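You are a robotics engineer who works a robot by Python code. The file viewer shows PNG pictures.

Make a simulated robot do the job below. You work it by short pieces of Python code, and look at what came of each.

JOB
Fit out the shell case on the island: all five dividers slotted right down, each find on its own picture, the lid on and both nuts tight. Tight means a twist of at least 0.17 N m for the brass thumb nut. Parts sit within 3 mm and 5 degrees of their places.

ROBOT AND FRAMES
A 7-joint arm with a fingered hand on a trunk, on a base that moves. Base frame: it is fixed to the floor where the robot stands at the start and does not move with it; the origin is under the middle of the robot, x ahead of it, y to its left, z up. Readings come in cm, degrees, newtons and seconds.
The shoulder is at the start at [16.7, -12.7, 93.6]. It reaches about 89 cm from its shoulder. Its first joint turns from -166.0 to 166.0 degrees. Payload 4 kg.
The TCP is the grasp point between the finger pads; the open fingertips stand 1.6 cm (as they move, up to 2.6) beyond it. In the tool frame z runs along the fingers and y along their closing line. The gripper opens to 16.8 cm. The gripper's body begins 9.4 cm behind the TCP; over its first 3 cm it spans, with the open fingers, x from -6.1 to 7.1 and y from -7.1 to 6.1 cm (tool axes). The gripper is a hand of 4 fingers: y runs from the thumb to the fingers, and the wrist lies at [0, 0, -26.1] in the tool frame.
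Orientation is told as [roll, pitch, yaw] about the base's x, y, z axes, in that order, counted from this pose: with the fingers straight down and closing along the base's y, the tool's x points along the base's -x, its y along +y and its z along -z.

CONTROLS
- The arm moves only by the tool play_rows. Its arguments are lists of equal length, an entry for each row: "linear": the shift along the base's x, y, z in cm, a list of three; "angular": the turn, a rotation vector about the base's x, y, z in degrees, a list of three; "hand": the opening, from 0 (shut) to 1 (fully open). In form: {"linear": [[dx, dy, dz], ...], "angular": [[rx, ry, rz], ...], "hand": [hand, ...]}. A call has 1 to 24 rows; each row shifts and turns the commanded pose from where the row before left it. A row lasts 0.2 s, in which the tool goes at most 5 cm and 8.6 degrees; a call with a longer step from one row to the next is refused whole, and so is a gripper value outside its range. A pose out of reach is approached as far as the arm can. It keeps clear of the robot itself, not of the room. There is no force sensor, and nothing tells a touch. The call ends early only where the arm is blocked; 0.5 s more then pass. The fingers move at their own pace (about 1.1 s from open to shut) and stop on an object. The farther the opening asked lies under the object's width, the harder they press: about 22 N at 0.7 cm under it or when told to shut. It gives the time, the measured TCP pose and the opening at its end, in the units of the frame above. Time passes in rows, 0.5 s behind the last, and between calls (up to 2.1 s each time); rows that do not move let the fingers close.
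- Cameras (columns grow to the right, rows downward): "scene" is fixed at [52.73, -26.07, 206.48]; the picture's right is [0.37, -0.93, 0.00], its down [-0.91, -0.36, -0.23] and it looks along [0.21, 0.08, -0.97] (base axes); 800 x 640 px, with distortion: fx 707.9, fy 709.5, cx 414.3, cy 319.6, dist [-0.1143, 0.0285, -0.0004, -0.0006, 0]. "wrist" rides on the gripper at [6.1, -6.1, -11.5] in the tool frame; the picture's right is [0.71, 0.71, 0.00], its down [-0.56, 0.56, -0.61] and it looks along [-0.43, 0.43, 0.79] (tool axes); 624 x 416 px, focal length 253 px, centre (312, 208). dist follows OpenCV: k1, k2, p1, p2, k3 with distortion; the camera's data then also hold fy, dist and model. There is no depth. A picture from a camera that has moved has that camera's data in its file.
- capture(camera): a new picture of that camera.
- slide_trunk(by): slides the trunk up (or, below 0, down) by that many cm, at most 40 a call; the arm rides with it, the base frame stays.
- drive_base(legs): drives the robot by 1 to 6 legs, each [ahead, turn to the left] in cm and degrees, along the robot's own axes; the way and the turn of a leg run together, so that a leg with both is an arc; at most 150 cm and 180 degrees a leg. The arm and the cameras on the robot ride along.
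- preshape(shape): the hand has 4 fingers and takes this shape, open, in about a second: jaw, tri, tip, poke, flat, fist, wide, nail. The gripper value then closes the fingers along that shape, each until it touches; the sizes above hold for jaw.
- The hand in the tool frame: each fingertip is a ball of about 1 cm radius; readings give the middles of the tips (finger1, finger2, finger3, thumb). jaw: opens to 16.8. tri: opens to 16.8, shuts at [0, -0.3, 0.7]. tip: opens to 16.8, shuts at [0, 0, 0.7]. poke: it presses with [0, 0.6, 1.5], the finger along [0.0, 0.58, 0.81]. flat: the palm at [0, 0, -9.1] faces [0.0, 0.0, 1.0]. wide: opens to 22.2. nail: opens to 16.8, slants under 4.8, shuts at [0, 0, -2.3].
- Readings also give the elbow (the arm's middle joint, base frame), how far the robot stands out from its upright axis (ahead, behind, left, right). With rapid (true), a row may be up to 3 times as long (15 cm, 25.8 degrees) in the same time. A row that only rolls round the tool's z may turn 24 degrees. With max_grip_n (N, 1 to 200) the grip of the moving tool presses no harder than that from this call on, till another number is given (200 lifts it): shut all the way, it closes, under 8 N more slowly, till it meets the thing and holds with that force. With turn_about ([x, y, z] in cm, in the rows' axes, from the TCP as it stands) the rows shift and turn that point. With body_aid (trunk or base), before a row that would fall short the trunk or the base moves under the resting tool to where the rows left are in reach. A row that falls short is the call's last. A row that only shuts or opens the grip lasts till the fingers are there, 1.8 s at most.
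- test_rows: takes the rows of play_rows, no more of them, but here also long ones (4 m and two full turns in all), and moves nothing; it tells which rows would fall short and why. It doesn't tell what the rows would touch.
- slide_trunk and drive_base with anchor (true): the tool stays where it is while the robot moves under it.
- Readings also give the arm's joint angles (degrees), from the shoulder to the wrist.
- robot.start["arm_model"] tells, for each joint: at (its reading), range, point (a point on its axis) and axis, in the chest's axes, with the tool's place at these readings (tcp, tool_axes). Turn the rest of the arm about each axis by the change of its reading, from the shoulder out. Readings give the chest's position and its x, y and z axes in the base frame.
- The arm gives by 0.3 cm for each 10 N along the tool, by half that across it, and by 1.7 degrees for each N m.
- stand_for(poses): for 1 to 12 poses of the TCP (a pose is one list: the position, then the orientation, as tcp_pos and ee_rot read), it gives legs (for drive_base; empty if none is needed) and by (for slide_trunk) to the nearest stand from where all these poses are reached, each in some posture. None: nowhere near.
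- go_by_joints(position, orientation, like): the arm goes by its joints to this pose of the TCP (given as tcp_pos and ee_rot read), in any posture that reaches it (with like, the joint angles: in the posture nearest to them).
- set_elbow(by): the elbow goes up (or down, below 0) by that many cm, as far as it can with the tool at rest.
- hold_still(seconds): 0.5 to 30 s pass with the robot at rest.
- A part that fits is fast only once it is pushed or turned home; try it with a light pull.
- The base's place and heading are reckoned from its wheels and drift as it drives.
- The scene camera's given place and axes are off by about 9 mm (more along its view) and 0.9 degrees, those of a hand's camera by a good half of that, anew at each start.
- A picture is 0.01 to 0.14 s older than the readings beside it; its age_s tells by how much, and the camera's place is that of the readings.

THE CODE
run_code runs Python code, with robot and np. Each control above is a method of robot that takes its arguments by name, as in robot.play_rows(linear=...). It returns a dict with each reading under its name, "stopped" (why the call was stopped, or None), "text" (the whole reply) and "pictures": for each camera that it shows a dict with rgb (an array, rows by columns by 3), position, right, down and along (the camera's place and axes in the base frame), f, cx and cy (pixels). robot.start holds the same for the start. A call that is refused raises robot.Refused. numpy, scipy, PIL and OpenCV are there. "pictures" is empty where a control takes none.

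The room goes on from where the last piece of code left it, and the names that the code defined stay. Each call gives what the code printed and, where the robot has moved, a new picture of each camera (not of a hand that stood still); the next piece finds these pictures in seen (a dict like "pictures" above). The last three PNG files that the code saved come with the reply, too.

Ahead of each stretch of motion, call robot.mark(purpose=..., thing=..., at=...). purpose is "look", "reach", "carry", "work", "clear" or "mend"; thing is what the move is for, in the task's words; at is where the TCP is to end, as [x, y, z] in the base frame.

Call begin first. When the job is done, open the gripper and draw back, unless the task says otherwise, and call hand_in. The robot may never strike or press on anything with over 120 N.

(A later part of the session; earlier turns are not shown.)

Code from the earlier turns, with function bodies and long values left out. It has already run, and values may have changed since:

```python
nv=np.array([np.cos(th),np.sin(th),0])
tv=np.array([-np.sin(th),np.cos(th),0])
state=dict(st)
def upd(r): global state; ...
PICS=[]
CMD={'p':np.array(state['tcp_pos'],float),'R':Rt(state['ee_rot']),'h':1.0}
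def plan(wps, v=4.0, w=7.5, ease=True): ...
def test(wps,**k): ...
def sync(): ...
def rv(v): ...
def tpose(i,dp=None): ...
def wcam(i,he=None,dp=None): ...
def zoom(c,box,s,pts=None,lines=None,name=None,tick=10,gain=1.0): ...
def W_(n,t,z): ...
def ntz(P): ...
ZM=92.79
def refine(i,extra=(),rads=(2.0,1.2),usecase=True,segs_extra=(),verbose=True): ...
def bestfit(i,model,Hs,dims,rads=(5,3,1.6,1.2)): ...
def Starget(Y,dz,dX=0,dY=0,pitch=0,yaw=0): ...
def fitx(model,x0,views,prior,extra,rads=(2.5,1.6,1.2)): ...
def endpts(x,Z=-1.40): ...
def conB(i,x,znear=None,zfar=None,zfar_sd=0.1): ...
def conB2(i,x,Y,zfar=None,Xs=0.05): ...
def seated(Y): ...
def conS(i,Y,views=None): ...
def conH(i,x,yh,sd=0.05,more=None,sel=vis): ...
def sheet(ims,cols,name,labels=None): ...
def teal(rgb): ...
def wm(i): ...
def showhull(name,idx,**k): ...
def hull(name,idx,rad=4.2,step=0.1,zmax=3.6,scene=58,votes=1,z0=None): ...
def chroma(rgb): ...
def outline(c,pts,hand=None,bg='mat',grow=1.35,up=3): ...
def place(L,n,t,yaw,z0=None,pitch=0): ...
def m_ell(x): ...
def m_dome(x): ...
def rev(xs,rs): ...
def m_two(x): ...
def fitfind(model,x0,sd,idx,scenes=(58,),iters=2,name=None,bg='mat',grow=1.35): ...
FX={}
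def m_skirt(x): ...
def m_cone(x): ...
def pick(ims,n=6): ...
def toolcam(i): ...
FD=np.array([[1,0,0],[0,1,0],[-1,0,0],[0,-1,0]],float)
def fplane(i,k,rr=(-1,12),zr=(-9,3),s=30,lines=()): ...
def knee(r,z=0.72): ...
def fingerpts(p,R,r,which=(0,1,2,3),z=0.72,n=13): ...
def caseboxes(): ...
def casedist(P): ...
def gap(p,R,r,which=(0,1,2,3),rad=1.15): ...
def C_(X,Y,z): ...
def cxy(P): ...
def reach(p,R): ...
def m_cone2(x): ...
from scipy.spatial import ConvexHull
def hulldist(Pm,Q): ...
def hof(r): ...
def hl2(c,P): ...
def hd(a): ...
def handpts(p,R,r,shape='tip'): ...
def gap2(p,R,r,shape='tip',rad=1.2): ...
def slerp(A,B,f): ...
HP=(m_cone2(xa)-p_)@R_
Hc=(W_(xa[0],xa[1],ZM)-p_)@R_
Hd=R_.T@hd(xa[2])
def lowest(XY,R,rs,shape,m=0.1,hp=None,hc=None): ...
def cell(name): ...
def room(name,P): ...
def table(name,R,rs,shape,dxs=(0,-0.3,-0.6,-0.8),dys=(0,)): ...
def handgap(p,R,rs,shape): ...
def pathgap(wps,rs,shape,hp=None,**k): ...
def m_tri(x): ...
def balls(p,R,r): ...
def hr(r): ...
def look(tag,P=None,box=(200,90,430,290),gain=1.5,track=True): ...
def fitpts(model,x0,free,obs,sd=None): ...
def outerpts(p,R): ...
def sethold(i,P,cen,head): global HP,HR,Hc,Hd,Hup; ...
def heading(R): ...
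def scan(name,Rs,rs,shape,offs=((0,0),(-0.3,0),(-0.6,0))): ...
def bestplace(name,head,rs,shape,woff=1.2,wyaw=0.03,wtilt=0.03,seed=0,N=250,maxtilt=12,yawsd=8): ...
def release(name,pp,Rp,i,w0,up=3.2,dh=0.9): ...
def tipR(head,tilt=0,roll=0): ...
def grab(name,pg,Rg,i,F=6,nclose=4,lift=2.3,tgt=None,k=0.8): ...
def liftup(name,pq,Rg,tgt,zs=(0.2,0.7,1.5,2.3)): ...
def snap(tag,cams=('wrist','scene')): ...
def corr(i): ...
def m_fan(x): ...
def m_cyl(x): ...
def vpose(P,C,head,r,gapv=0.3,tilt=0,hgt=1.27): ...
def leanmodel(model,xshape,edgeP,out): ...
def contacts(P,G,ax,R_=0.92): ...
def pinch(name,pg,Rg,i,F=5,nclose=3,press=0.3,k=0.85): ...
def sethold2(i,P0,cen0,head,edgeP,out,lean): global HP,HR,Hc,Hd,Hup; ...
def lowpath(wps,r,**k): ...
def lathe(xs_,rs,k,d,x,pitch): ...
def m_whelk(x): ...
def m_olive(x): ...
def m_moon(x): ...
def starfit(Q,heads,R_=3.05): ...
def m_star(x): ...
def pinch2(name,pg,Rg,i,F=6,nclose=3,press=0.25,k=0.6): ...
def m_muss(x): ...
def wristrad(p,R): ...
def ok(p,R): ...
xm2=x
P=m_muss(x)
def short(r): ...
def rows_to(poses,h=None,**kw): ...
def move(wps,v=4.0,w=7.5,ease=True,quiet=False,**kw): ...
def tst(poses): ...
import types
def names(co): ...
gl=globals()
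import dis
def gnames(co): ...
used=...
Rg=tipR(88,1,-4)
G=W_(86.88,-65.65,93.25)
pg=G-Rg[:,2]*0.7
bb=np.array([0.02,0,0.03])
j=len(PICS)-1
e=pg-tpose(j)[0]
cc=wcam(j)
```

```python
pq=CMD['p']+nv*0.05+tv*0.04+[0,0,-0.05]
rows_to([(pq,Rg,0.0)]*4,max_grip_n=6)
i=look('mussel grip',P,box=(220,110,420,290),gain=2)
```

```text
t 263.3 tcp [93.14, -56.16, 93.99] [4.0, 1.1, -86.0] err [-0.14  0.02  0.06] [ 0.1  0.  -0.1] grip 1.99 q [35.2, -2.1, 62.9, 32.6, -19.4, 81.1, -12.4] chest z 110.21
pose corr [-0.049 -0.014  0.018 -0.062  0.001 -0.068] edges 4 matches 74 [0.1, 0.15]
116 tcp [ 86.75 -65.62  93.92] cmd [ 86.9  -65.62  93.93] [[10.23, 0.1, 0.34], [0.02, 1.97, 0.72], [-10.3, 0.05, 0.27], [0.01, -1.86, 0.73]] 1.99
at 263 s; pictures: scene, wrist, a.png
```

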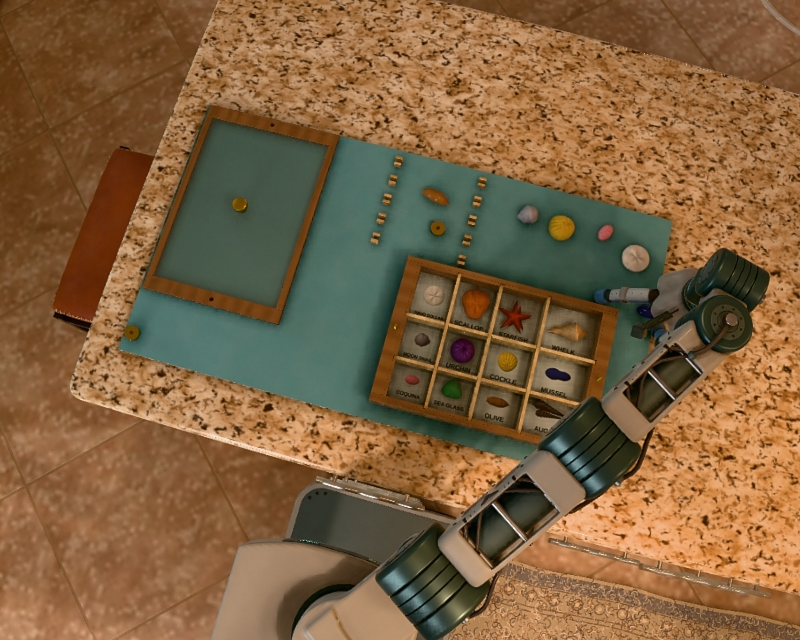

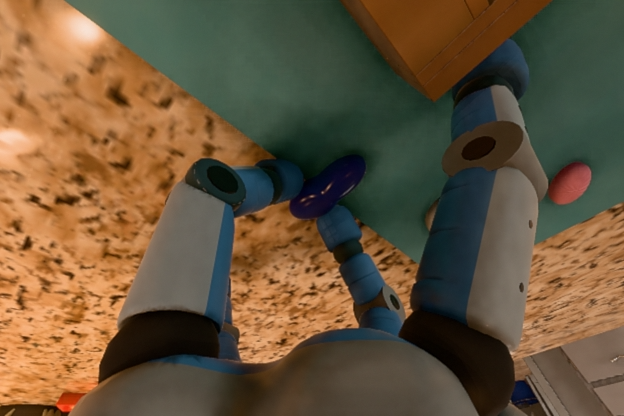

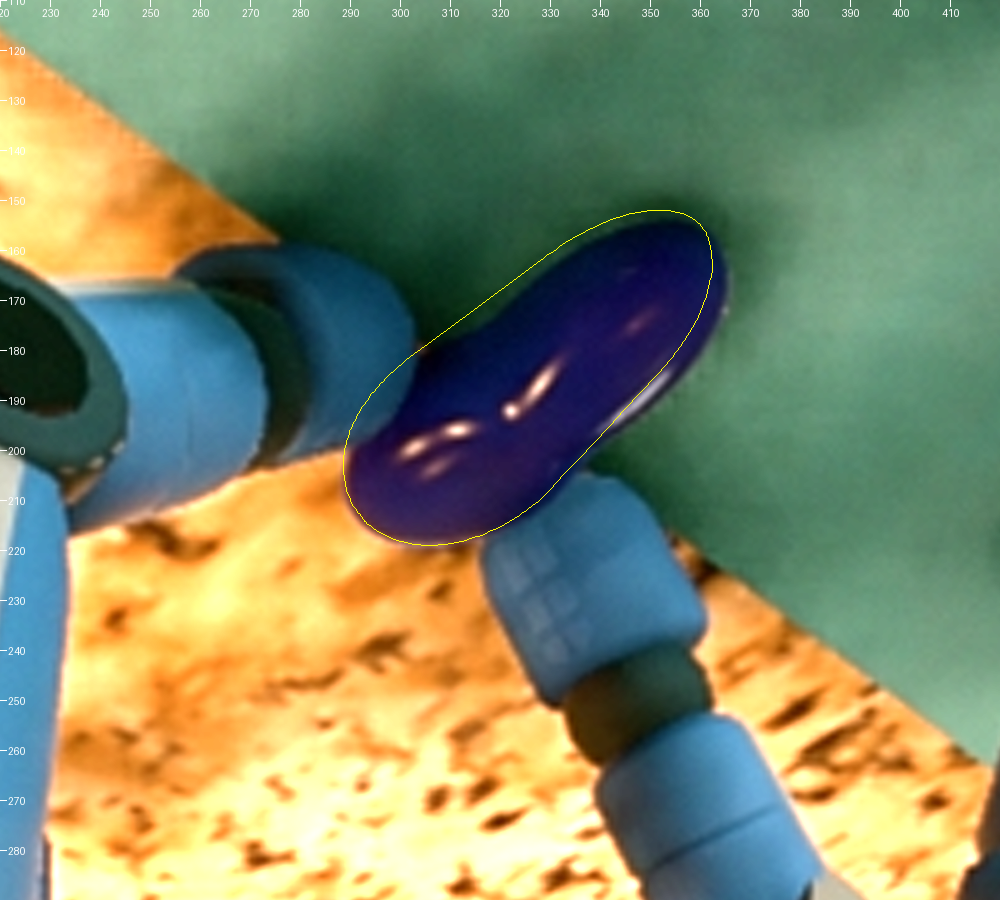

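```python
cc=wcam(116)
pts=[(322,172),(335,161),(345,156),(355,154),(363,158),(365.5,167),(362,178),(352,189),(289,205),(294,215),(305,219),(316,218)]
xm3=fitpts(m_muss,xm2,[0,1,2],[(cc,pts)])
P=m_muss(xm3); sethold(116,P,W_(xm3[0],xm3[1],0),xm3[2])
print(Hc,Hd)
opts={}
for head in (90,-90):
    opts[head]=bestplace('mussel',head,[1.95,2.45],'tip')
    print(tst([(W_(80,-55,101),slerp(Rg,tipR(0),0.99) if head==-90 else Rg),opts[head]]))
```

```text
[ 87.05 -64.24  87.74] [-1.6  0.5  0.6  0.8 -0.4  0.   0.7  0.2  0.7  0.2 -0.4  0.1  0.   0.  -0.1]
[1.37343909 0.16637197 1.16349408] [0.99984422 0.00297435 0.01739821]
mussel x [-0.5  -6.8  -5.82 -0.   -0.  ] heading 89 eul [ 10.  -6. -84.] tcp [ -0.59 -11.81  97.86] drop 3.05 room [2.72 1.3  1.62 1.43] cost 3.32
every row is in reach
mussel x [  0.67   4.51 -11.07  -0.04  -0.03] heading -89 eul [-7. -3. 97.] tcp [-0.26 -9.29 98.05] drop 3.24 room [2.68 1.35 1.63 1.39] cost 3.61
every row is in reach
at 263 s; pictures: scene, wrist
```

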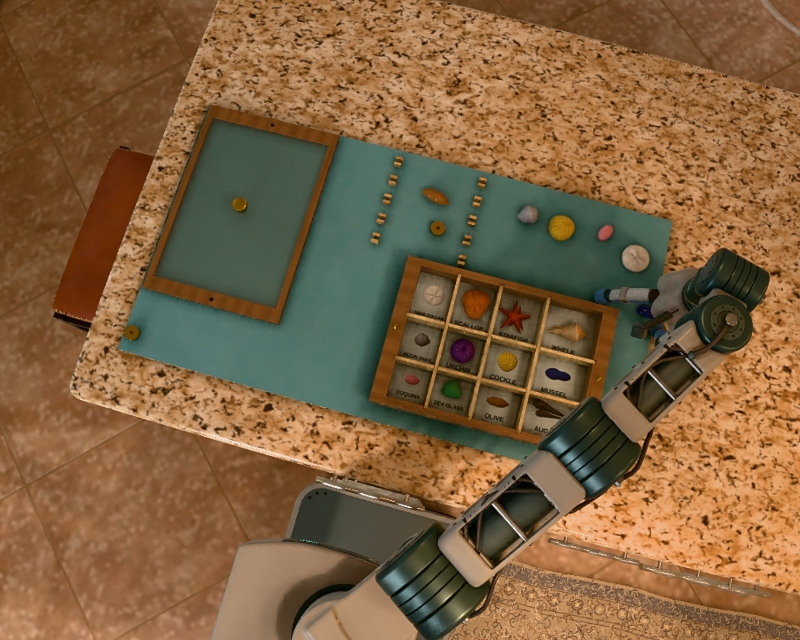

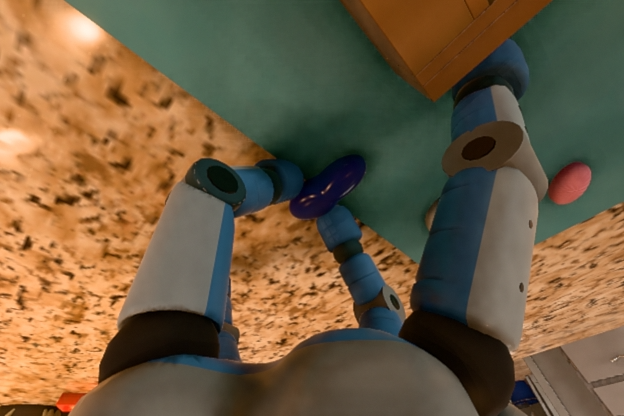

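```python
pp,Rp=opts[90]
robot.mark(purpose='carry',thing='mussel',at=pp.round(1).tolist())
wps=[(pq+[0,0,0.7],Rg,None,0.5),(pq+[0,0,2.4]-nv*0.1,Rg,None,1.0),(W_(85.8,-64.6,99.3),slerp(Rg,Rp,0.2),None,2.0),(W_(80,-58.5,101.3),slerp(Rg,Rp,0.6),None,3.2),(pp+[0,0,3.0]+nv*0.8-tv*0.8,Rp,None,3.2),(pp+[0,0,1.5],Rp,None,1.5)]
print(pathgap(wps,[1.95],'tip',HP)); test(wps)
```

```text
[0.8, 0.8, 0.8, 0.8, 0.6, 1.0, 1.7, 2.6, 2.4, 1.0, 2.1, 1.9, 1.5]
13 would fall short: row 4 (row 4: the arm can't take that pose from this posture; short by 1.2 cm and 0.0 degrees; another posture of the arm reaches the last pose; with body_aid the robot looks for a place from which the rows are in reach)
fingertips at the last pose, as now bent (base frame): [[76.4, -34.2, 98.0], [79.4, -44.1, 99.0], [78.4, -54.4, 100.1], [75.6, -44.6, 98.3]]
at 263 s; pictures: scene, wrist
```

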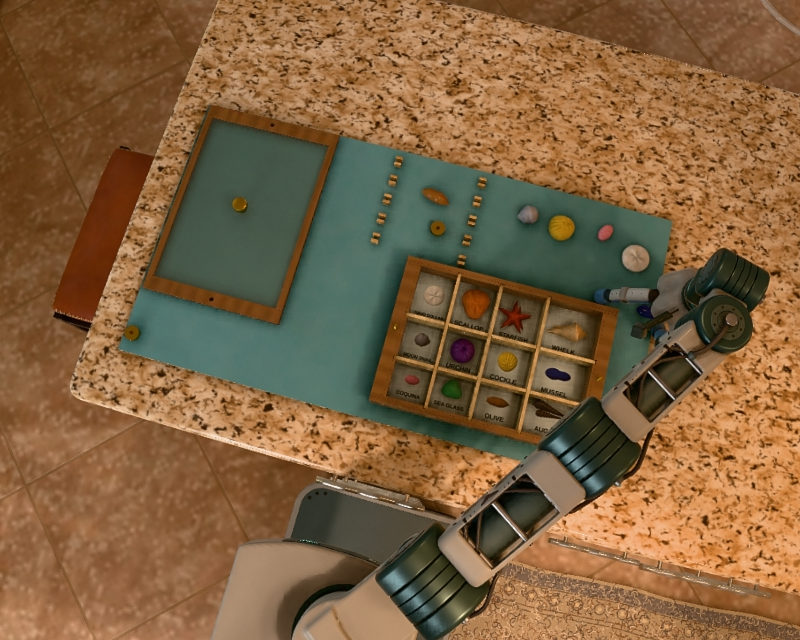

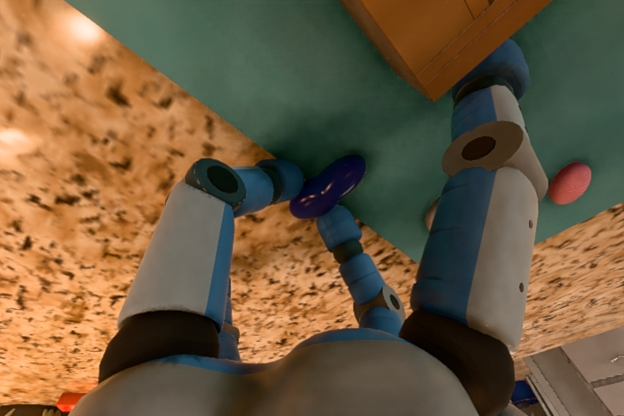

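```python
def tstw(wps,**k):
    lin,ang,hand,*_=plan(wps,**k); return len(lin),robot.test_rows(linear=lin[:24],angular=ang[:24],hand=hand[:24])['text'].split('\n')[0][:120]
for a1,a2 in [((0,-5.5),(-2,-8)),((-0.5,-6),(-3,-9)),((-1,-6),(-4,-8))]:
    wps=[(pq+[0,0,0.7],tipR(88,0.6,-4.4),None,0.5),(pq+[0,0,2.4]-nv*0.0,tipR(87.5,*a1),None,1.0),(W_(86.0,-64.6,99.5),tipR(88,*a2),None,2.0),(W_(80,-58.5,101.5),slerp(tipR(88,*a2),Rp,0.6),None,3.2),(pp+[0,0,3.0]+nv*0.8-tv*0.8,Rp,None,3.2),(pp+[0,0,1.5],Rp,None,1.5)]
    print(pathgap(wps,[1.95],'tip',HP),tstw(wps))
```

```text
[0.8, 0.8, 0.9, 0.9, 0.8, 1.0, 1.5, 2.7, 2.4, 1.0, 2.0, 1.9, 1.5] (13, 'every row is in reach')
[0.8, 0.8, 0.9, 0.9, 0.8, 0.8, 1.4, 2.7, 2.4, 1.0, 2.0, 1.9, 1.5] (13, 'every row is in reach')
[0.8, 0.8, 0.9, 0.9, 0.7, 0.7, 1.3, 2.7, 2.3, 1.0, 2.0, 1.9, 1.5] (13, 'every row is in reach')
at 263 s; pictures: scene, wrist
```

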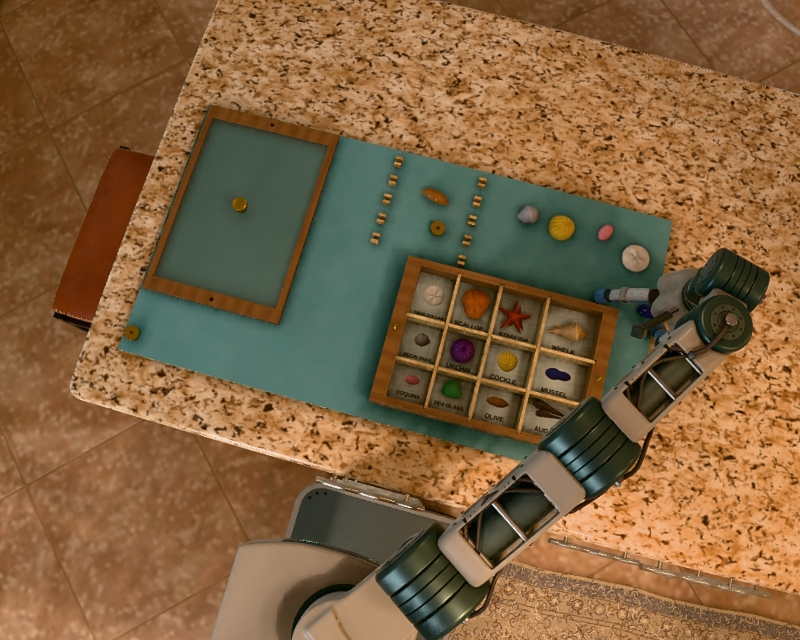

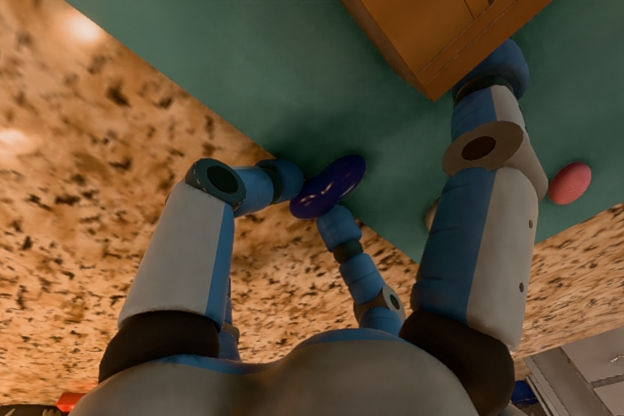

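```python
a1,a2=(-0.5,-6),(-3,-9)
wps=[(pq+[0,0,0.7],tipR(88,0.6,-4.4),None,0.5),(pq+[0,0,2.4],tipR(87.5,*a1),None,1.0),(W_(86.0,-64.6,99.6),tipR(88,*a2),None,2.0),(W_(80.5,-59,102.4),slerp(tipR(88,*a2),Rp,0.6),None,3.2),(pp+[0,0,3.6]+nv*1.2-tv*0.8,Rp,None,3.2),(pp+[0,0,1.5],Rp,None,1.5)]
print(pathgap(wps,[1.95],'tip',HP),tstw(wps))
robot.mark(purpose='carry',thing='mussel',at=pp.round(1).tolist())
move(wps)
i=look('mussel over','held',box=(220,110,420,290),gain=2)
```

```text
[0.8, 0.8, 0.9, 1.0, 0.8, 1.0, 1.7, 3.0, 3.4, 2.2, 1.8, 2.3, 1.9, 1.5] (14, 'every row is in reach')
t 266.6 tcp [77.38, -44.16, 99.27] [10.3, -5.6, -84.3] err [-0.08  0.16 -0.09] [ 0.2 -0.4 -0. ] grip 1.95 q [52.2, -40.7, 6.2, 114.1, 5.1, 48.5, -16.4] chest z 110.64
pose corr [-0.08  -0.017  0.001 -0.047  0.025 -0.018] edges 152 matches 156 [0.37, 0.11]
117 tcp [ 72.27 -52.05  99.29] cmd [ 72.4  -52.17  99.36] [[10.9, -0.01, -0.17], [-0.03, 2.11, 0.7], [-10.94, 0.04, -0.16], [0.01, -1.86, 0.73]] 1.95
at 267 s; pictures: scene, wrist, a.png
```

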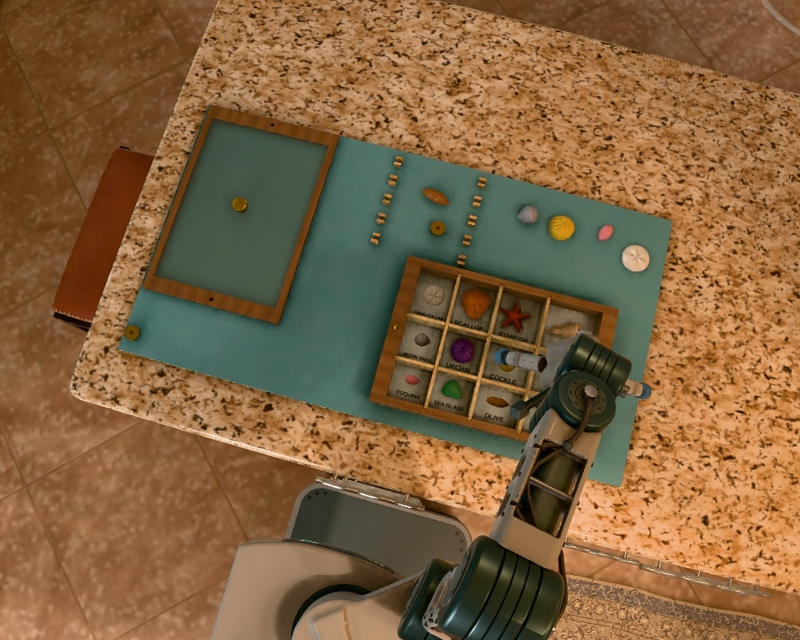

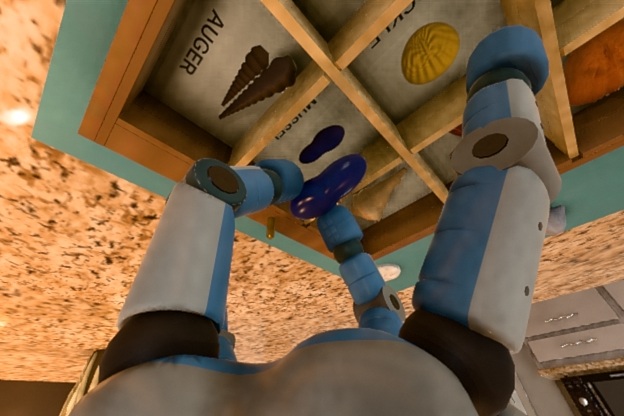

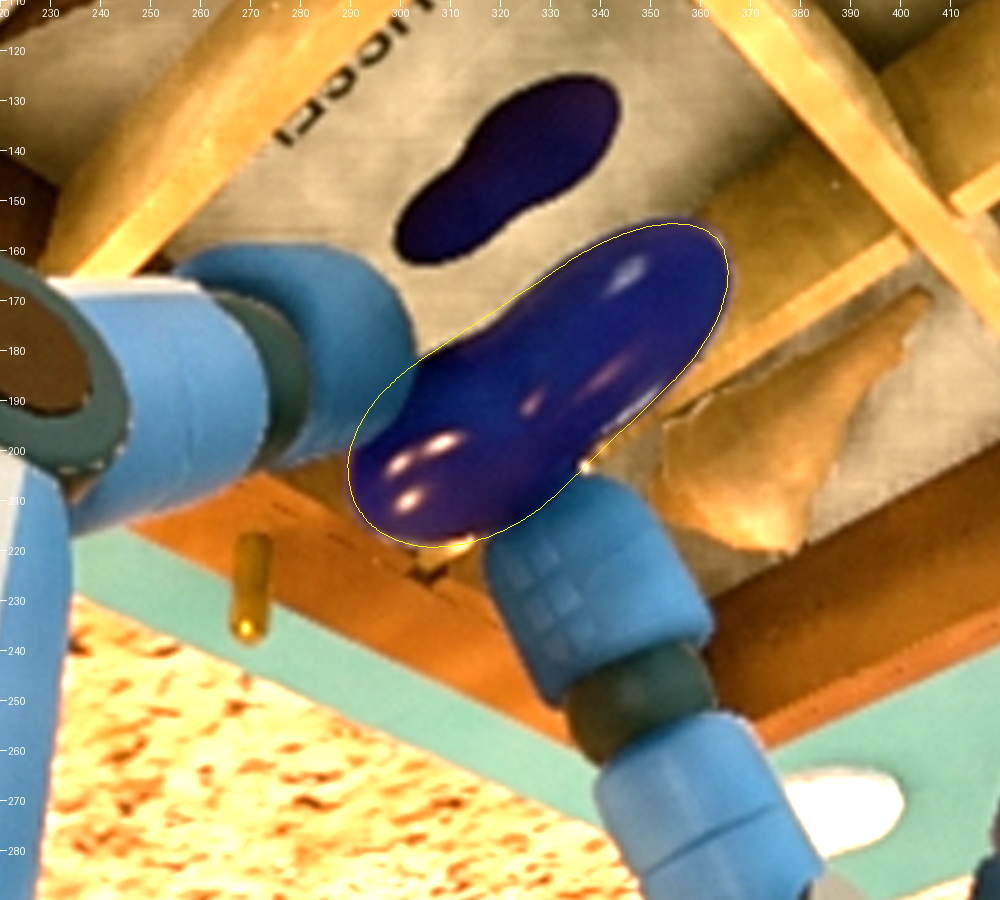

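```python
release('mussel',pp,Rp,117,1.98)
i=look('mussel down',None,box=(220,60,420,260),gain=1.5)
```

```text
t 267.7 tcp [77.41, -44.26, 97.81] [10.1, -5.6, -84.4] err [-0.16  0.14 -0.11] [ 0.2 -0.2 -0.1] grip 1.94 q [52.3, -40.5, 7.9, 115.3, 4.7, 45.7, -16.3] chest z 110.64
t 269.2 tcp [77.42, -44.54, 101.02] [10.2, -5.6, -84.4] err [-0.15 -0.14 -0.1 ] [ 0.2 -0.3 -0.1] grip 2.7 q [51.8, -39.7, 4.8, 112.1, 5.2, 51.8, -17.4] chest z 110.63
pose corr [-0.068  0.061 -0.    -0.027 -0.039  0.009] edges 158 matches 165 [0.3, 0.1]
118 tcp [ 72.28 -52.37 101.01] cmd [ 72.5  -52.27 101.12] [[12.41, -0.05, -1.32], [0.02, 2.37, 0.71], [-12.49, 0.02, -1.27], [-0.03, -2.36, 0.68]] 2.7
at 269 s; pictures: scene, wrist, a.png
```

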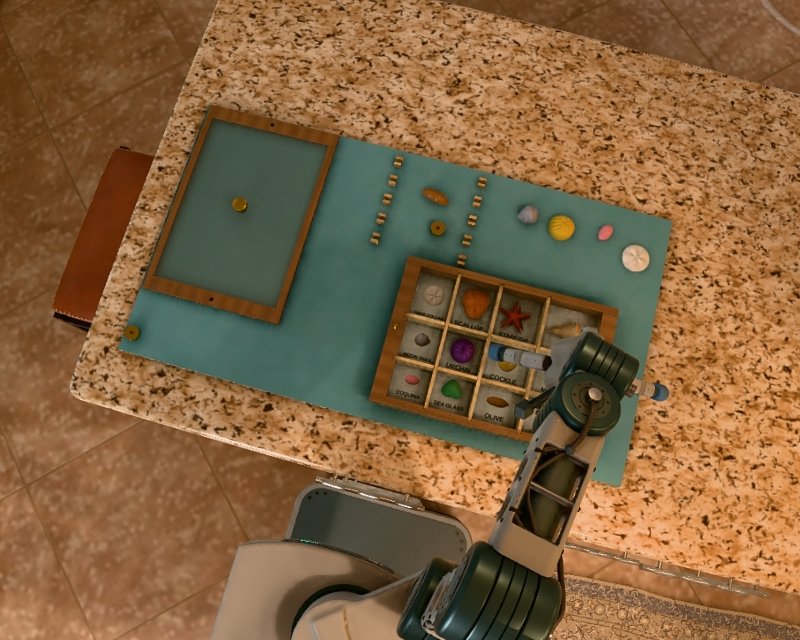

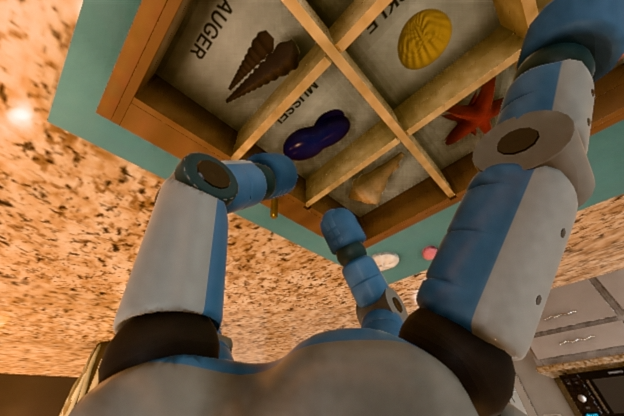

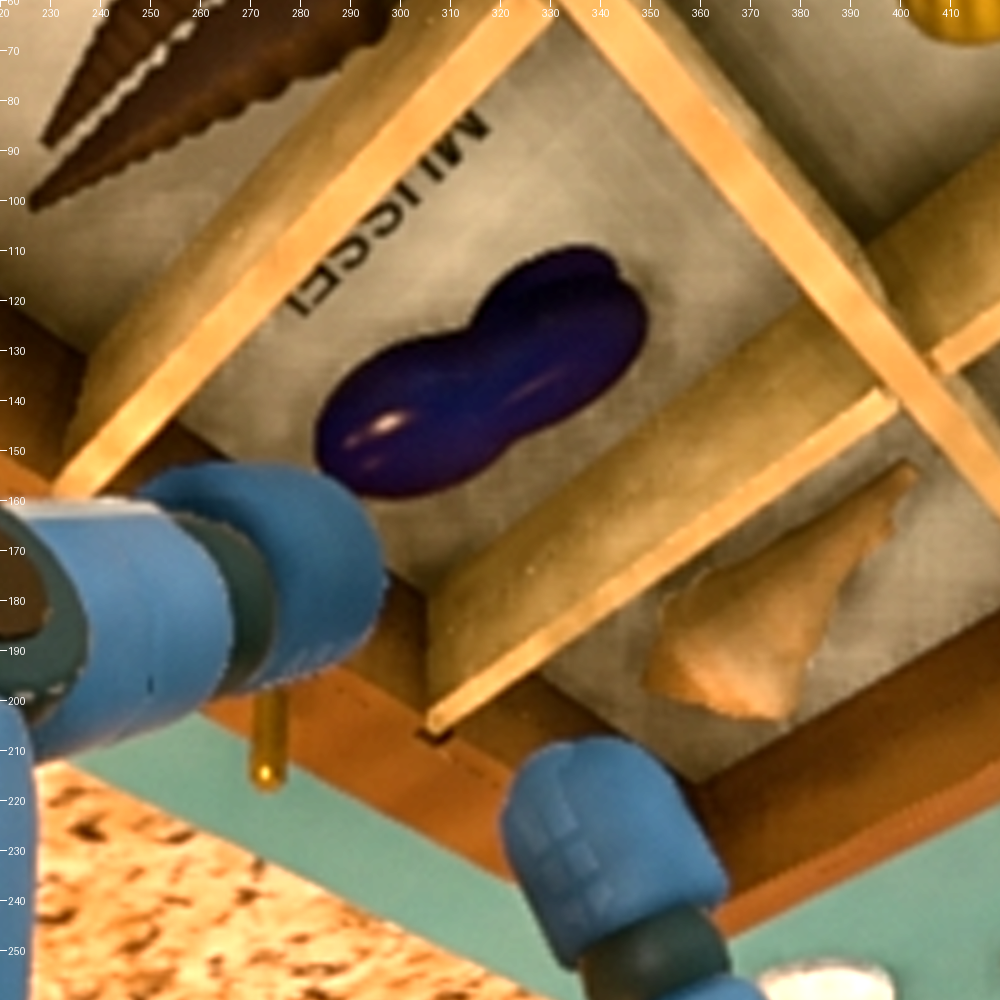

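```python
from scipy.optimize import linprog, nnls
def nearpt(V,q):
    A=np.vstack([(V-q).T,50*np.ones(len(V))]); w_,_=nnls(A,np.array([0,0,0,50.])); return w_@V/w_.sum()
def grasp(Pm,p,R,which=(0,1,2,3),Rb=0.92,zt=0.7):
    V=Pm[ConvexHull(Pm).vertices]; out=[]
    for k in which:
        d=R@FD[k]; Gc=p+R[:,2]*zt; lo,hi=0.9,6.0
        for _ in range(14):
            m=(lo+hi)/2; q=Gc+d*m
            if np.linalg.norm(nearpt(V,q)-q)>Rb: hi=m
            else: lo=m
        q=Gc+d*hi; cp=nearpt(V,q); out.append((hi,cp,(cp-q)/np.linalg.norm(cp-q),-d,q))
    return out
def needmu(C,lo_=0.6,hi_=1.4):
    c0=np.mean([k[1] for k in C],0); ths=np.linspace(0,2*np.pi,16,endpoint=False)
    def feas(mu):
        cols=[];rows=[]
        for j,(r_,cp,n_,d,q) in enumerate(C):
            a=np.cross(n_,[0,0,1.]); a/=np.linalg.norm(a); b_=np.cross(n_,a)
            for t_ in ths:
                f=n_+mu*(np.cos(t_)*a+np.sin(t_)*b_); cols.append(np.r_[f,np.cross(cp-c0,f)]); e=np.zeros(len(C)); e[j]=f@d; rows.append(e)
        A=np.array(cols).T; B=np.array(rows).T
        s=linprog(np.zeros(A.shape[1]),A_ub=np.vstack([B,-B,A,-A]),b_ub=np.r_[[hi_]*len(C),[-lo_]*len(C),[1e-3]*12],bounds=(0,None)); return s.status==0
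    a,b_=0,1.5
    for _ in range(8):
        m=(a+b_)/2
        if feas(m): b_=m
        else: a=m
    return round(b_,2)
def show(name,Pm,p,R,which):
    C=grasp(Pm,p,R,which); print(name,'mu',needmu(C),'r',[round(k[0],2) for k in C],'elev',[int(np.degrees(np.arcsin(-k[2][2]))) for k in C],'balls',[ntz(k[4]).tolist() for k in C],'rad',round(wristrad(p,R)[0],1))
    return C
def lean(R,toward,deg): return rv(hd(toward+90)*deg)@R   # the wrist leans toward this heading
print(FD, ntz(-lean(tipR(0),180,10)[:,2]))
for nm in ('sand','cockle','coquina'):
    x_=FX[nm].copy(); x_[:3]=[82,-64.35,0]; Pm=m_skirt(x_)
    for hin in (1.15,1.0):
        rr={'sand':3.2,'cockle':3.0,'coquina':2.05}[nm]*0.707
        for hout in (0.25,):
            a=np.degrees(np.arcsin((hin-hout)/2/rr)); Rj=lean(tipR(45),-90,a); Gc=W_(82,-64.4,ZM+(hin+hout)/2)
            show('%s jaw %.2f lean %.0f'%(nm,hin,a),Pm,Gc-Rj[:,2]*0.7,Rj,(0,1,2,3))
            rr={'sand':3.2,'cockle':3.0,'coquina':1.85}[nm]
            a=np.degrees(np.arcsin((hin-hout)/2/rr)); Rj=lean(tipR(0),-90,a)
            show('%s tip %.2f lean %.0f'%(nm,hin,a),Pm,Gc-Rj[:,2]*0.7,Rj,(1,3))
    Rj=tipR(45); show(nm+' flat',Pm,W_(82,-64.35,ZM+1.7),Rj,(0,1,2,3))
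```

```text
[[ 1.  0.  0.]
 [ 0.  1.  0.]
 [-1.  0.  0.]
 [ 0. -1.  0.]] [-0.17  0.    0.98]
sand jaw 1.15 lean 11 mu 0.8 r [3.05, 3.37, 3.37, 3.05] elev [42, 1, 1, 42] balls [[84.16, -62.29, 93.92], [84.38, -66.73, 93.02], [79.62, -66.73, 93.02], [79.84, -62.29, 93.92]] rad 69.6
sand tip 1.15 lean 8 mu 0.8 r [3.36, 3.07] elev [1, 42] balls [[82.0, -67.73, 93.02], [82.0, -61.36, 93.92]] rad 68.7
sand jaw 1.00 lean 10 mu 0.66 r [3.15, 3.36, 3.36, 3.15] elev [36, 1, 1, 36] balls [[84.23, -62.2, 93.78], [84.37, -66.74, 93.02], [79.63, -66.74, 93.02], [79.77, -62.2, 93.78]] rad 69.1
sand tip 1.00 lean 7 mu 0.67 r [3.35, 3.17] elev [1, 36] balls [[82.0, -67.73, 93.02], [82.0, -61.25, 93.79]] rad 68.3
sand flat mu 0.74 r [3.09, 3.09, 3.09, 3.09] elev [36, 36, 36, 36] balls [[84.18, -62.17, 93.79], [84.18, -66.53, 93.79], [79.82, -66.53, 93.79], [79.82, -62.17, 93.79]] rad 66.6
cockle jaw 1.15 lean 12 mu 0.49 r [2.87, 3.11, 3.11, 2.87] elev [33, 6, 6, 33] balls [[84.03, -62.42, 93.92], [84.2, -66.55, 93.02], [79.8, -66.55, 93.02], [79.97, -62.42, 93.92]] rad 69.8
cockle tip 1.15 lean 9 mu 0.5 r [3.11, 2.89] elev [7, 33] balls [[82.0, -67.47, 93.02], [82.0, -61.54, 93.92]] rad 68.8
cockle jaw 1.00 lean 10 mu 0.43 r [2.94, 3.1, 3.1, 2.94] elev [28, 6, 6, 28] balls [[84.08, -62.35, 93.78], [84.19, -66.56, 93.03], [79.81, -66.56, 93.03], [79.92, -62.35, 93.78]] rad 69.2
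cockle tip 1.00 lean 7 mu 0.43 r [3.1, 2.97] elev [7, 29] balls [[82.0, -67.47, 93.03], [82.0, -61.45, 93.79]] rad 68.4
cockle flat mu 0.57 r [2.88, 2.88, 2.88, 2.88] elev [29, 29, 29, 29] balls [[84.04, -62.31, 93.79], [84.04, -66.39, 93.79], [79.96, -66.39, 93.79], [79.96, -62.31, 93.79]] rad 66.6
coquina jaw 1.15 lean 18 mu 0.59 r [1.99, 2.29, 2.29, 1.99] elev [40, 0, 0, 40] balls [[83.41, -63.06, 93.93], [83.62, -65.94, 92.99], [80.38, -65.94, 92.99], [80.59, -63.06, 93.93]] rad 71.4
coquina tip 1.15 lean 14 mu 0.52 r [2.01, 1.77] elev [0, 37] balls [[82.0, -66.35, 93.0], [82.0, -62.68, 93.92]] rad 70.3
coquina jaw 1.00 lean 15 mu 0.55 r [2.08, 2.26, 2.26, 2.08] elev [36, 0, 0, 36] balls [[83.47, -62.98, 93.8], [83.6, -65.95, 93.0], [80.4, -65.95, 93.0], [80.53, -62.98, 93.8]] rad 70.5
coquina tip 1.00 lean 12 mu 0.56 r [1.99, 1.85] elev [0, 35] balls [[82.0, -66.35, 93.01], [82.0, -62.59, 93.79]] rad 69.6
coquina flat mu 0.73 r [2.0, 2.0, 2.0, 2.0] elev [35, 35, 35, 35] balls [[83.42, -62.93, 93.79], [83.42, -65.77, 93.79], [80.58, -65.77, 93.79], [80.58, -62.93, 93.79]] rad 66.6
at 269 s; pictures: none, as the robot has not moved
```

```python
EDG=W_(86.6,-64.62,ZM)
def leaned(nm,yaw,out_):
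    x_=FX[nm].copy(); x_[:3]=[86.6,-64.62-out_,yaw]; m=leanmodel(m_skirt,x_,EDG,-tv)
    for a in np.arange(0,50,0.5):
        Pm=m(np.r_[x_[:3],a])
        if Pm[:,2].min()<=91.83: break
    return Pm,a
for nm,yaws,outs in (('sand',[0],[0.5,0.8,1.1]),('cockle',[0],[0.5,0.8,1.1]),('coquina',[90,70,45],[0.3,0.6,0.9])):
    for yw in yaws:
        for o_ in outs:
            Pm,a=leaned(nm,yw,o_)
            for tt,zz in ((1.1,93.03),(0.95,93.1)):
                Rj=tipR(90); C=grasp(Pm,W_(86.6,-64.62-tt,zz+0.7),Rj,(1,3)); print(nm,yw,'out',o_,'lean',a,tt,'mu',needmu(C),[round(k[0],2) for k in C])
Pm=m_olive(FX['olive'])
for dx in (0,0.3):
  for hh in (1.15,1.0):
    Rj=tipR(76); show('olive',Pm,W_(97.25,-24.43,ZM+hh+0.7)+hd(76)*dx,Rj,(1,3))
Pm=m_moon(FX['moon'])
for hh in (1.4,1.25):
    Rj=tipR(108,1,-8); show('moon tip',Pm,W_(98.19,-40.53,ZM+hh)-Rj[:,2]*0.7,Rj,(1,3))
    Rj=lean(tipR(36),171,7); show('moon jaw45',Pm,W_(98.19,-40.53,ZM+hh)-Rj[:,2]*0.7,Rj,(0,1,2,3))
    Rj=lean(tipR(63),171,7); show('moon jaw63',Pm,W_(98.19,-40.53,ZM+hh)-Rj[:,2]*0.7,Rj,(0,1,2,3))
```

```text
sand 0 out 0.5 lean 19.0 1.1 mu 0.27 [3.28, 3.28]
sand 0 out 0.5 lean 19.0 0.95 mu 0.29 [3.29, 3.29]
sand 0 out 0.8 lean 17.5 1.1 mu 0.26 [3.31, 3.31]
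sand 0 out 0.8 lean 17.5 0.95 mu 0.25 [3.32, 3.32]
sand 0 out 1.1 lean 16.0 1.1 mu 0.26 [3.32, 3.32]
sand 0 out 1.1 lean 16.0 0.95 mu 0.26 [3.3, 3.3]
cockle 0 out 0.5 lean 21.0 1.1 mu 0.39 [3.01, 3.01]
cockle 0 out 0.5 lean 21.0 0.95 mu 0.39 [3.02, 3.02]
cockle 0 out 0.8 lean 19.0 1.1 mu 0.37 [3.04, 3.04]
cockle 0 out 0.8 lean 19.0 0.95 mu 0.38 [3.05, 3.05]
cockle 0 out 1.1 lean 17.0 1.1 mu 0.32 [3.06, 3.06]
cockle 0 out 1.1 lean 17.0 0.95 mu 0.35 [3.04, 3.04]
coquina 90 out 0.3 lean 29.0 1.1 mu 0.47 [1.85, 1.85]
coquina 90 out 0.3 lean 29.0 0.95 mu 0.45 [1.88, 1.88]
coquina 90 out 0.6 lean 25.0 1.1 mu 0.41 [1.91, 1.91]
coquina 90 out 0.6 lean 25.0 0.95 mu 0.41 [1.92, 1.92]
coquina 90 out 0.9 lean 22.0 1.1 mu 0.34 [1.94, 1.94]
coquina 90 out 0.9 lean 22.0 0.95 mu 0.36 [1.93, 1.93]
coquina 70 out 0.3 lean 30.0 1.1 mu 0.6 [1.81, 1.97]
coquina 70 out 0.3 lean 30.0 0.95 mu 0.65 [1.87, 1.98]
coquina 70 out 0.6 lean 25.5 1.1 mu 0.57 [1.91, 2.0]
coquina 70 out 0.6 lean 25.5 0.95 mu 0.52 [1.95, 1.99]
coquina 70 out 0.9 lean 22.5 1.1 mu 0.49 [1.98, 1.99]
coquina 70 out 0.9 lean 22.5 0.95 mu 0.47 [2.0, 1.96]
coquina 45 out 0.3 lean 34.0 1.1 mu 0.95 [1.93, 2.19]
coquina 45 out 0.3 lean 34.0 0.95 mu 0.77 [2.01, 2.19]
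coquina 45 out 0.6 lean 28.5 1.1 mu 0.82 [2.06, 2.21]
coquina 45 out 0.6 lean 28.5 0.95 mu 0.76 [2.13, 2.17]
coquina 45 out 0.9 lean 24.5 1.1 mu 0.56 [2.18, 2.18]
coquina 45 out 0.9 lean 24.5 0.95 mu 0.77 [2.21, 2.12]
olive mu 0.4 r [1.68, 1.68] elev [21, 21] balls [[98.88, -24.84, 93.94], [95.62, -24.02, 93.94]] rad 71.7
olive mu 0.29 r [1.72, 1.73] elev [15, 15] balls [[98.92, -24.85, 93.79], [95.57, -24.01, 93.79]] rad 71.7
olive mu 0.44 r [1.65, 1.66] elev [22, 22] balls [[98.93, -24.54, 93.94], [95.71, -23.74, 93.94]] rad 71.8
olive mu 0.3 r [1.7, 1.71] elev [15, 15] balls [[98.97, -24.55, 93.79], [95.67, -23.73, 93.79]] rad 71.8
moon tip mu 0.38 r [2.3, 2.47] elev [26, 5] balls [[100.35, -39.83, 94.51], [95.86, -41.29, 93.85]] rad 70.4
moon jaw45 mu 0.4 r [2.32, 2.28, 2.44, 2.41] elev [19, 21, 10, 24] balls [[100.05, -39.17, 94.39], [99.52, -42.38, 94.39], [96.23, -41.97, 93.98], [96.78, -38.58, 93.98]] rad 70.2
moon jaw63 mu 0.32 r [2.26, 2.29, 2.39, 2.35] elev [12, 23, 13, 7] balls [[99.21, -38.51, 94.28], [100.21, -41.57, 94.46], [97.11, -42.66, 94.1], [96.12, -39.47, 93.92]] rad 70.2
moon tip mu 0.25 r [2.36, 2.49] elev [18, 5] balls [[100.41, -39.81, 94.37], [95.85, -41.29, 93.69]] rad 70.4
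moon jaw45 mu 0.4 r [2.37, 2.33, 2.47, 2.48] elev [19, 15, 7, 23] balls [[100.09, -39.14, 94.24], [99.55, -42.42, 94.24], [96.21, -41.98, 93.83], [96.74, -38.52, 93.83]] rad 70.2
moon jaw63 mu 0.22 r [2.3, 2.34, 2.41, 2.36] elev [12, 16, 8, 6] balls [[99.23, -38.48, 94.13], [100.26, -41.59, 94.31], [97.1, -42.68, 93.95], [96.1, -39.46, 93.77]] rad 70.2
at 269 s; pictures: none, as the robot has not moved
```

```python
Pmoon=m_moon(FX['moon']); Pcock=m_skirt(FX['cockle']); Pcoq=m_skirt(FX['coquina']); Psand=m_skirt(FX['sand'])
def objgap(Pm,p,R,r,which=(0,1,2,3)):
    V=Pm[ConvexHull(Pm).vertices]; Q=fingerpts(p,R,r,which,n=13); Q=Q[Q[:,2]<Pm[:,2].max()+2.5]
    return round(min(np.linalg.norm(nearpt(V,q)-q) for q in Q)-0.95,2)
print(ntz(Pmoon.mean(0)),ntz(Pmoon.min(0)),ntz(Pmoon.max(0)))
for head in (135,142,148,153):
    Rj=lean(tipR(head),171,8); Gc=W_(98.19,-40.45,ZM+1.42); pj=Gc-Rj[:,2]*0.7
    C=show('moon %d'%head,Pmoon,pj,Rj,(0,1,2,3)); print('   gaps',objgap(Pcock,pj,Rj,3.15),objgap(Pmoon,pj,Rj,3.15),'low ball',round(fingerpts(pj,Rj,3.15)[:,2].min()-ZM,2),tst([(W_(88,-45,103),lean(tipR(head),171,4)),(pj+[0,0,4],lean(tipR(head),171,11)),(pj,Rj)]))
```

```text
[ 98.31 -40.88  93.76] [ 96.49 -41.87  92.79] [ 99.94 -38.81  95.04]
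moon 135 mu 0.39 r [2.33, 2.26, 2.32, 2.47] elev [18, 22, 22, 13] balls [[96.56, -38.81, 93.95], [99.78, -38.85, 94.39], [99.81, -42.09, 94.47], [96.45, -42.2, 94.01]] rad 69.7
   gaps 0.99 0.62 low ball 1.05 every row is in reach
moon 142 mu 0.38 r [2.31, 2.25, 2.3, 2.48] elev [14, 18, 23, 14] balls [[96.39, -39.03, 93.93], [99.56, -38.68, 94.36], [99.99, -41.87, 94.49], [96.68, -42.4, 94.04]] rad 69.7
   gaps 0.68 0.62 low ball 1.02 every row is in reach
moon 148 mu 0.38 r [2.3, 2.2, 2.3, 2.46] elev [12, 12, 23, 15] balls [[96.26, -39.23, 93.91], [99.35, -38.58, 94.33], [100.12, -41.67, 94.5], [96.9, -42.54, 94.08]] rad 69.7
   gaps 0.46 0.64 low ball 1.0 every row is in reach
moon 153 mu 0.31 r [2.31, 2.18, 2.3, 2.46] elev [8, 13, 23, 13] balls [[96.15, -39.4, 93.9], [99.17, -38.51, 94.3], [100.22, -41.49, 94.51], [97.08, -42.64, 94.1]] rad 69.7
   gaps 0.31 0.64 low ball 0.98 every row is in reach
at 269 s; pictures: scene, wrist
```

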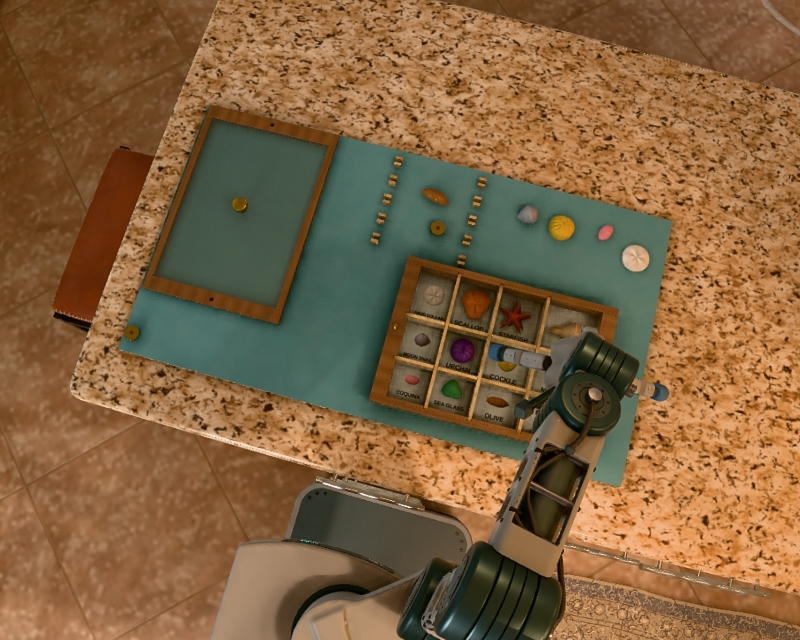

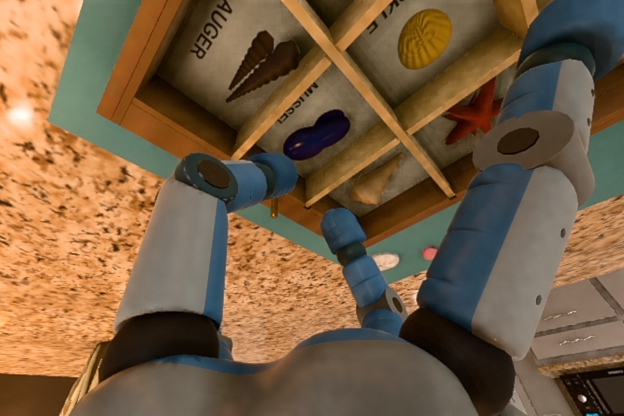

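```python
Rg=lean(tipR(148),171,7); Gc=W_(98.25,-40.55,ZM+1.45); pg=Gc-Rg[:,2]*0.7
robot.mark(purpose='reach',thing='moon snail',at=pg.round(1).tolist())
move([(W_(77,-50,103),slerp(CMD['R'],lean(tipR(130),171,6),0.35),0.4),(W_(90,-43.5,102.6),lean(tipR(135),171,7),1.0)],v=4.0,w=8)
upd(robot.preshape(shape='jaw')); CMD['h']=1.0
move([(pg+[0,0,5.2]-nv*1.5,lean(tipR(146),171,10),hr(4.5),3.0),(pg+[0,0,3.0],lean(tipR(148),171,9.5),hr(3.2),2.0)])
i=look('moon pre',Pmoon,box=(220,110,420,290),gain=1.6)
```

```text
t 271.1 tcp [93.98, -33.77, 102.6] [4.0, -5.5, -39.1] err [-0.07  0.08  0.  ] [0.  0.2 0.1] grip 16.03 q [32.0, -26.5, 37.2, 61.4, 1.4, 74.6, -52.6] chest z 110.64
t 273.6 tcp [101.68, -30.08, 97.83] [3.8, -8.6, -26.4] err [-0.19 -0.03 -0.1 ] [ 0.1  0.1 -0.1] grip 8.27 q [19.4, -14.4, 57.5, 35.6, 2.5, 77.5, -66.1] chest z 110.64
pose corr [ 0.03  -0.006  0.079 -0.03  -0.086 -0.001] edges 0 matches 117 [0.12]
119 tcp [ 98.03 -40.57  97.93] cmd [ 98.17 -40.54  97.93] [[5.22, 0.03, 0.74], [0.01, 5.4, 0.76], [-5.58, -0.03, 0.73], [-0.04, -4.83, 0.7]] 8.27
at 274 s; pictures: scene, wrist, a.png
```

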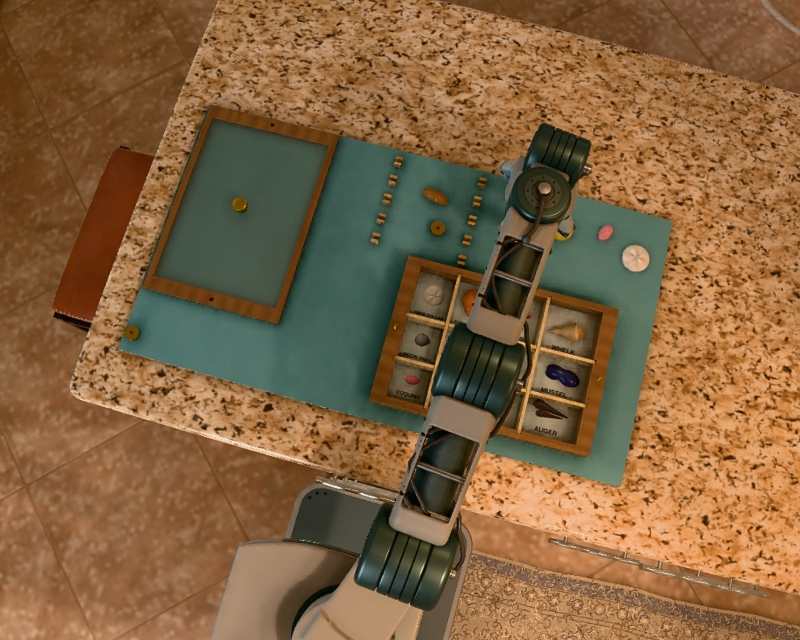

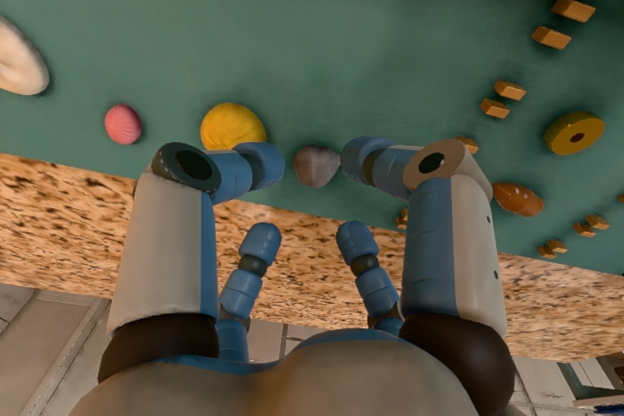

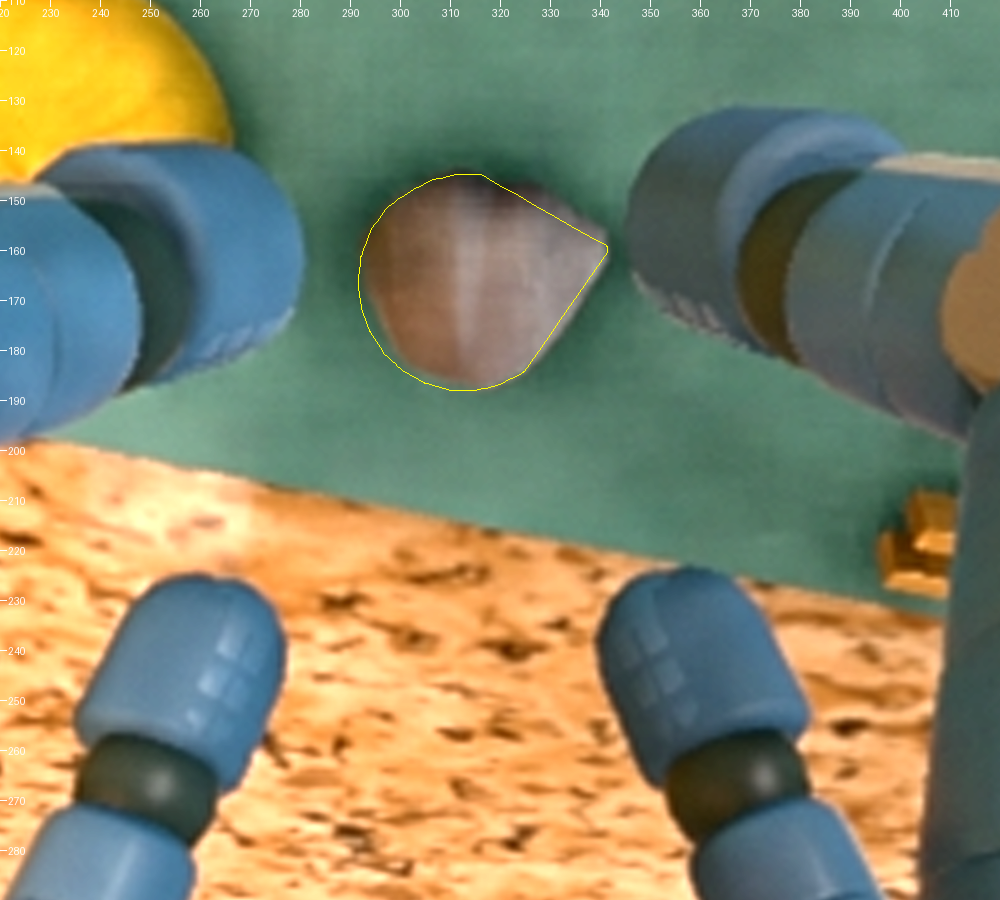

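```python
pg=pg+tv*0.08
pq=pg+corr(119)*0.85
rows_to([(pq+[0,0,2.7],lean(tipR(148),171,9.3),hr(3.15)),(pq+[0,0,2.2],lean(tipR(148),171,8.9),hr(3.15))],max_grip_n=15); print(state['fingertips'])
assert max(abs(np.array(state['fingertips'])[:,:2]).max(1))<3.6
rows_to([(pq+[0,0,z],lean(tipR(148),171,7+z*0.8)) for z in (1.4,0.6,0.15,0)]); print(state['fingertips'])
rows_to([(pq,Rg,0.0)]*3+[(pq-[0,0,0.1],Rg,0.0),(pq-[0,0,0.18],Rg,0.0)],max_grip_n=6)
i=look('moon grip',Pmoon,box=(220,110,420,290),gain=1.6)
```

```text
t 274.9 tcp [101.86, -29.91, 97.07] [3.8, -8.1, -26.5] err [-0.11  0.02 -0.07] [ 0.3 -0.1 -0.2] grip 4.38 q [18.8, -13.5, 59.1, 34.2, 1.1, 77.8, -65.0] chest z 110.64
[[2.81, 0.02, 0.52], [-0.05, 2.78, 0.47], [-2.76, 0.0, 0.4], [0.02, -2.94, 0.58]]
t 276.3 tcp [101.91, -29.86, 94.97] [2.7, -6.3, -26.2] err [-0.06  0.07  0.03] [ 0.   0.1 -0.1] grip 4.42 q [16.0, -10.1, 63.9, 29.3, 1.6, 80.1, -66.1] chest z 110.64
[[3.04, -0.01, 0.54], [0.01, 3.11, 0.63], [-3.12, -0.04, 0.69], [-0.02, -3.18, 0.64]]
t 278.0 tcp [101.92, -29.88, 94.95] [2.7, -6.3, -26.2] err [-0.05  0.05  0.19] [ 0.   0.1 -0.1] grip 2.2 q [15.9, -9.9, 64.0, 29.1, 1.8, 80.1, -66.3] chest z 110.64
pose corr [-0.102 -0.014 -0.012 -0.005  0.029 -0.011] edges 0 matches 74 [0.1]
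120 tcp [ 98.13 -40.34  94.94] cmd [ 98.28 -40.43  94.76] [[2.27, 0.06, 0.71], [0.03, 2.07, 0.66], [-2.01, 0.05, 0.71], [0.0, -2.02, 0.71]] 2.2
at 278 s; pictures: scene, wrist, a.png
```

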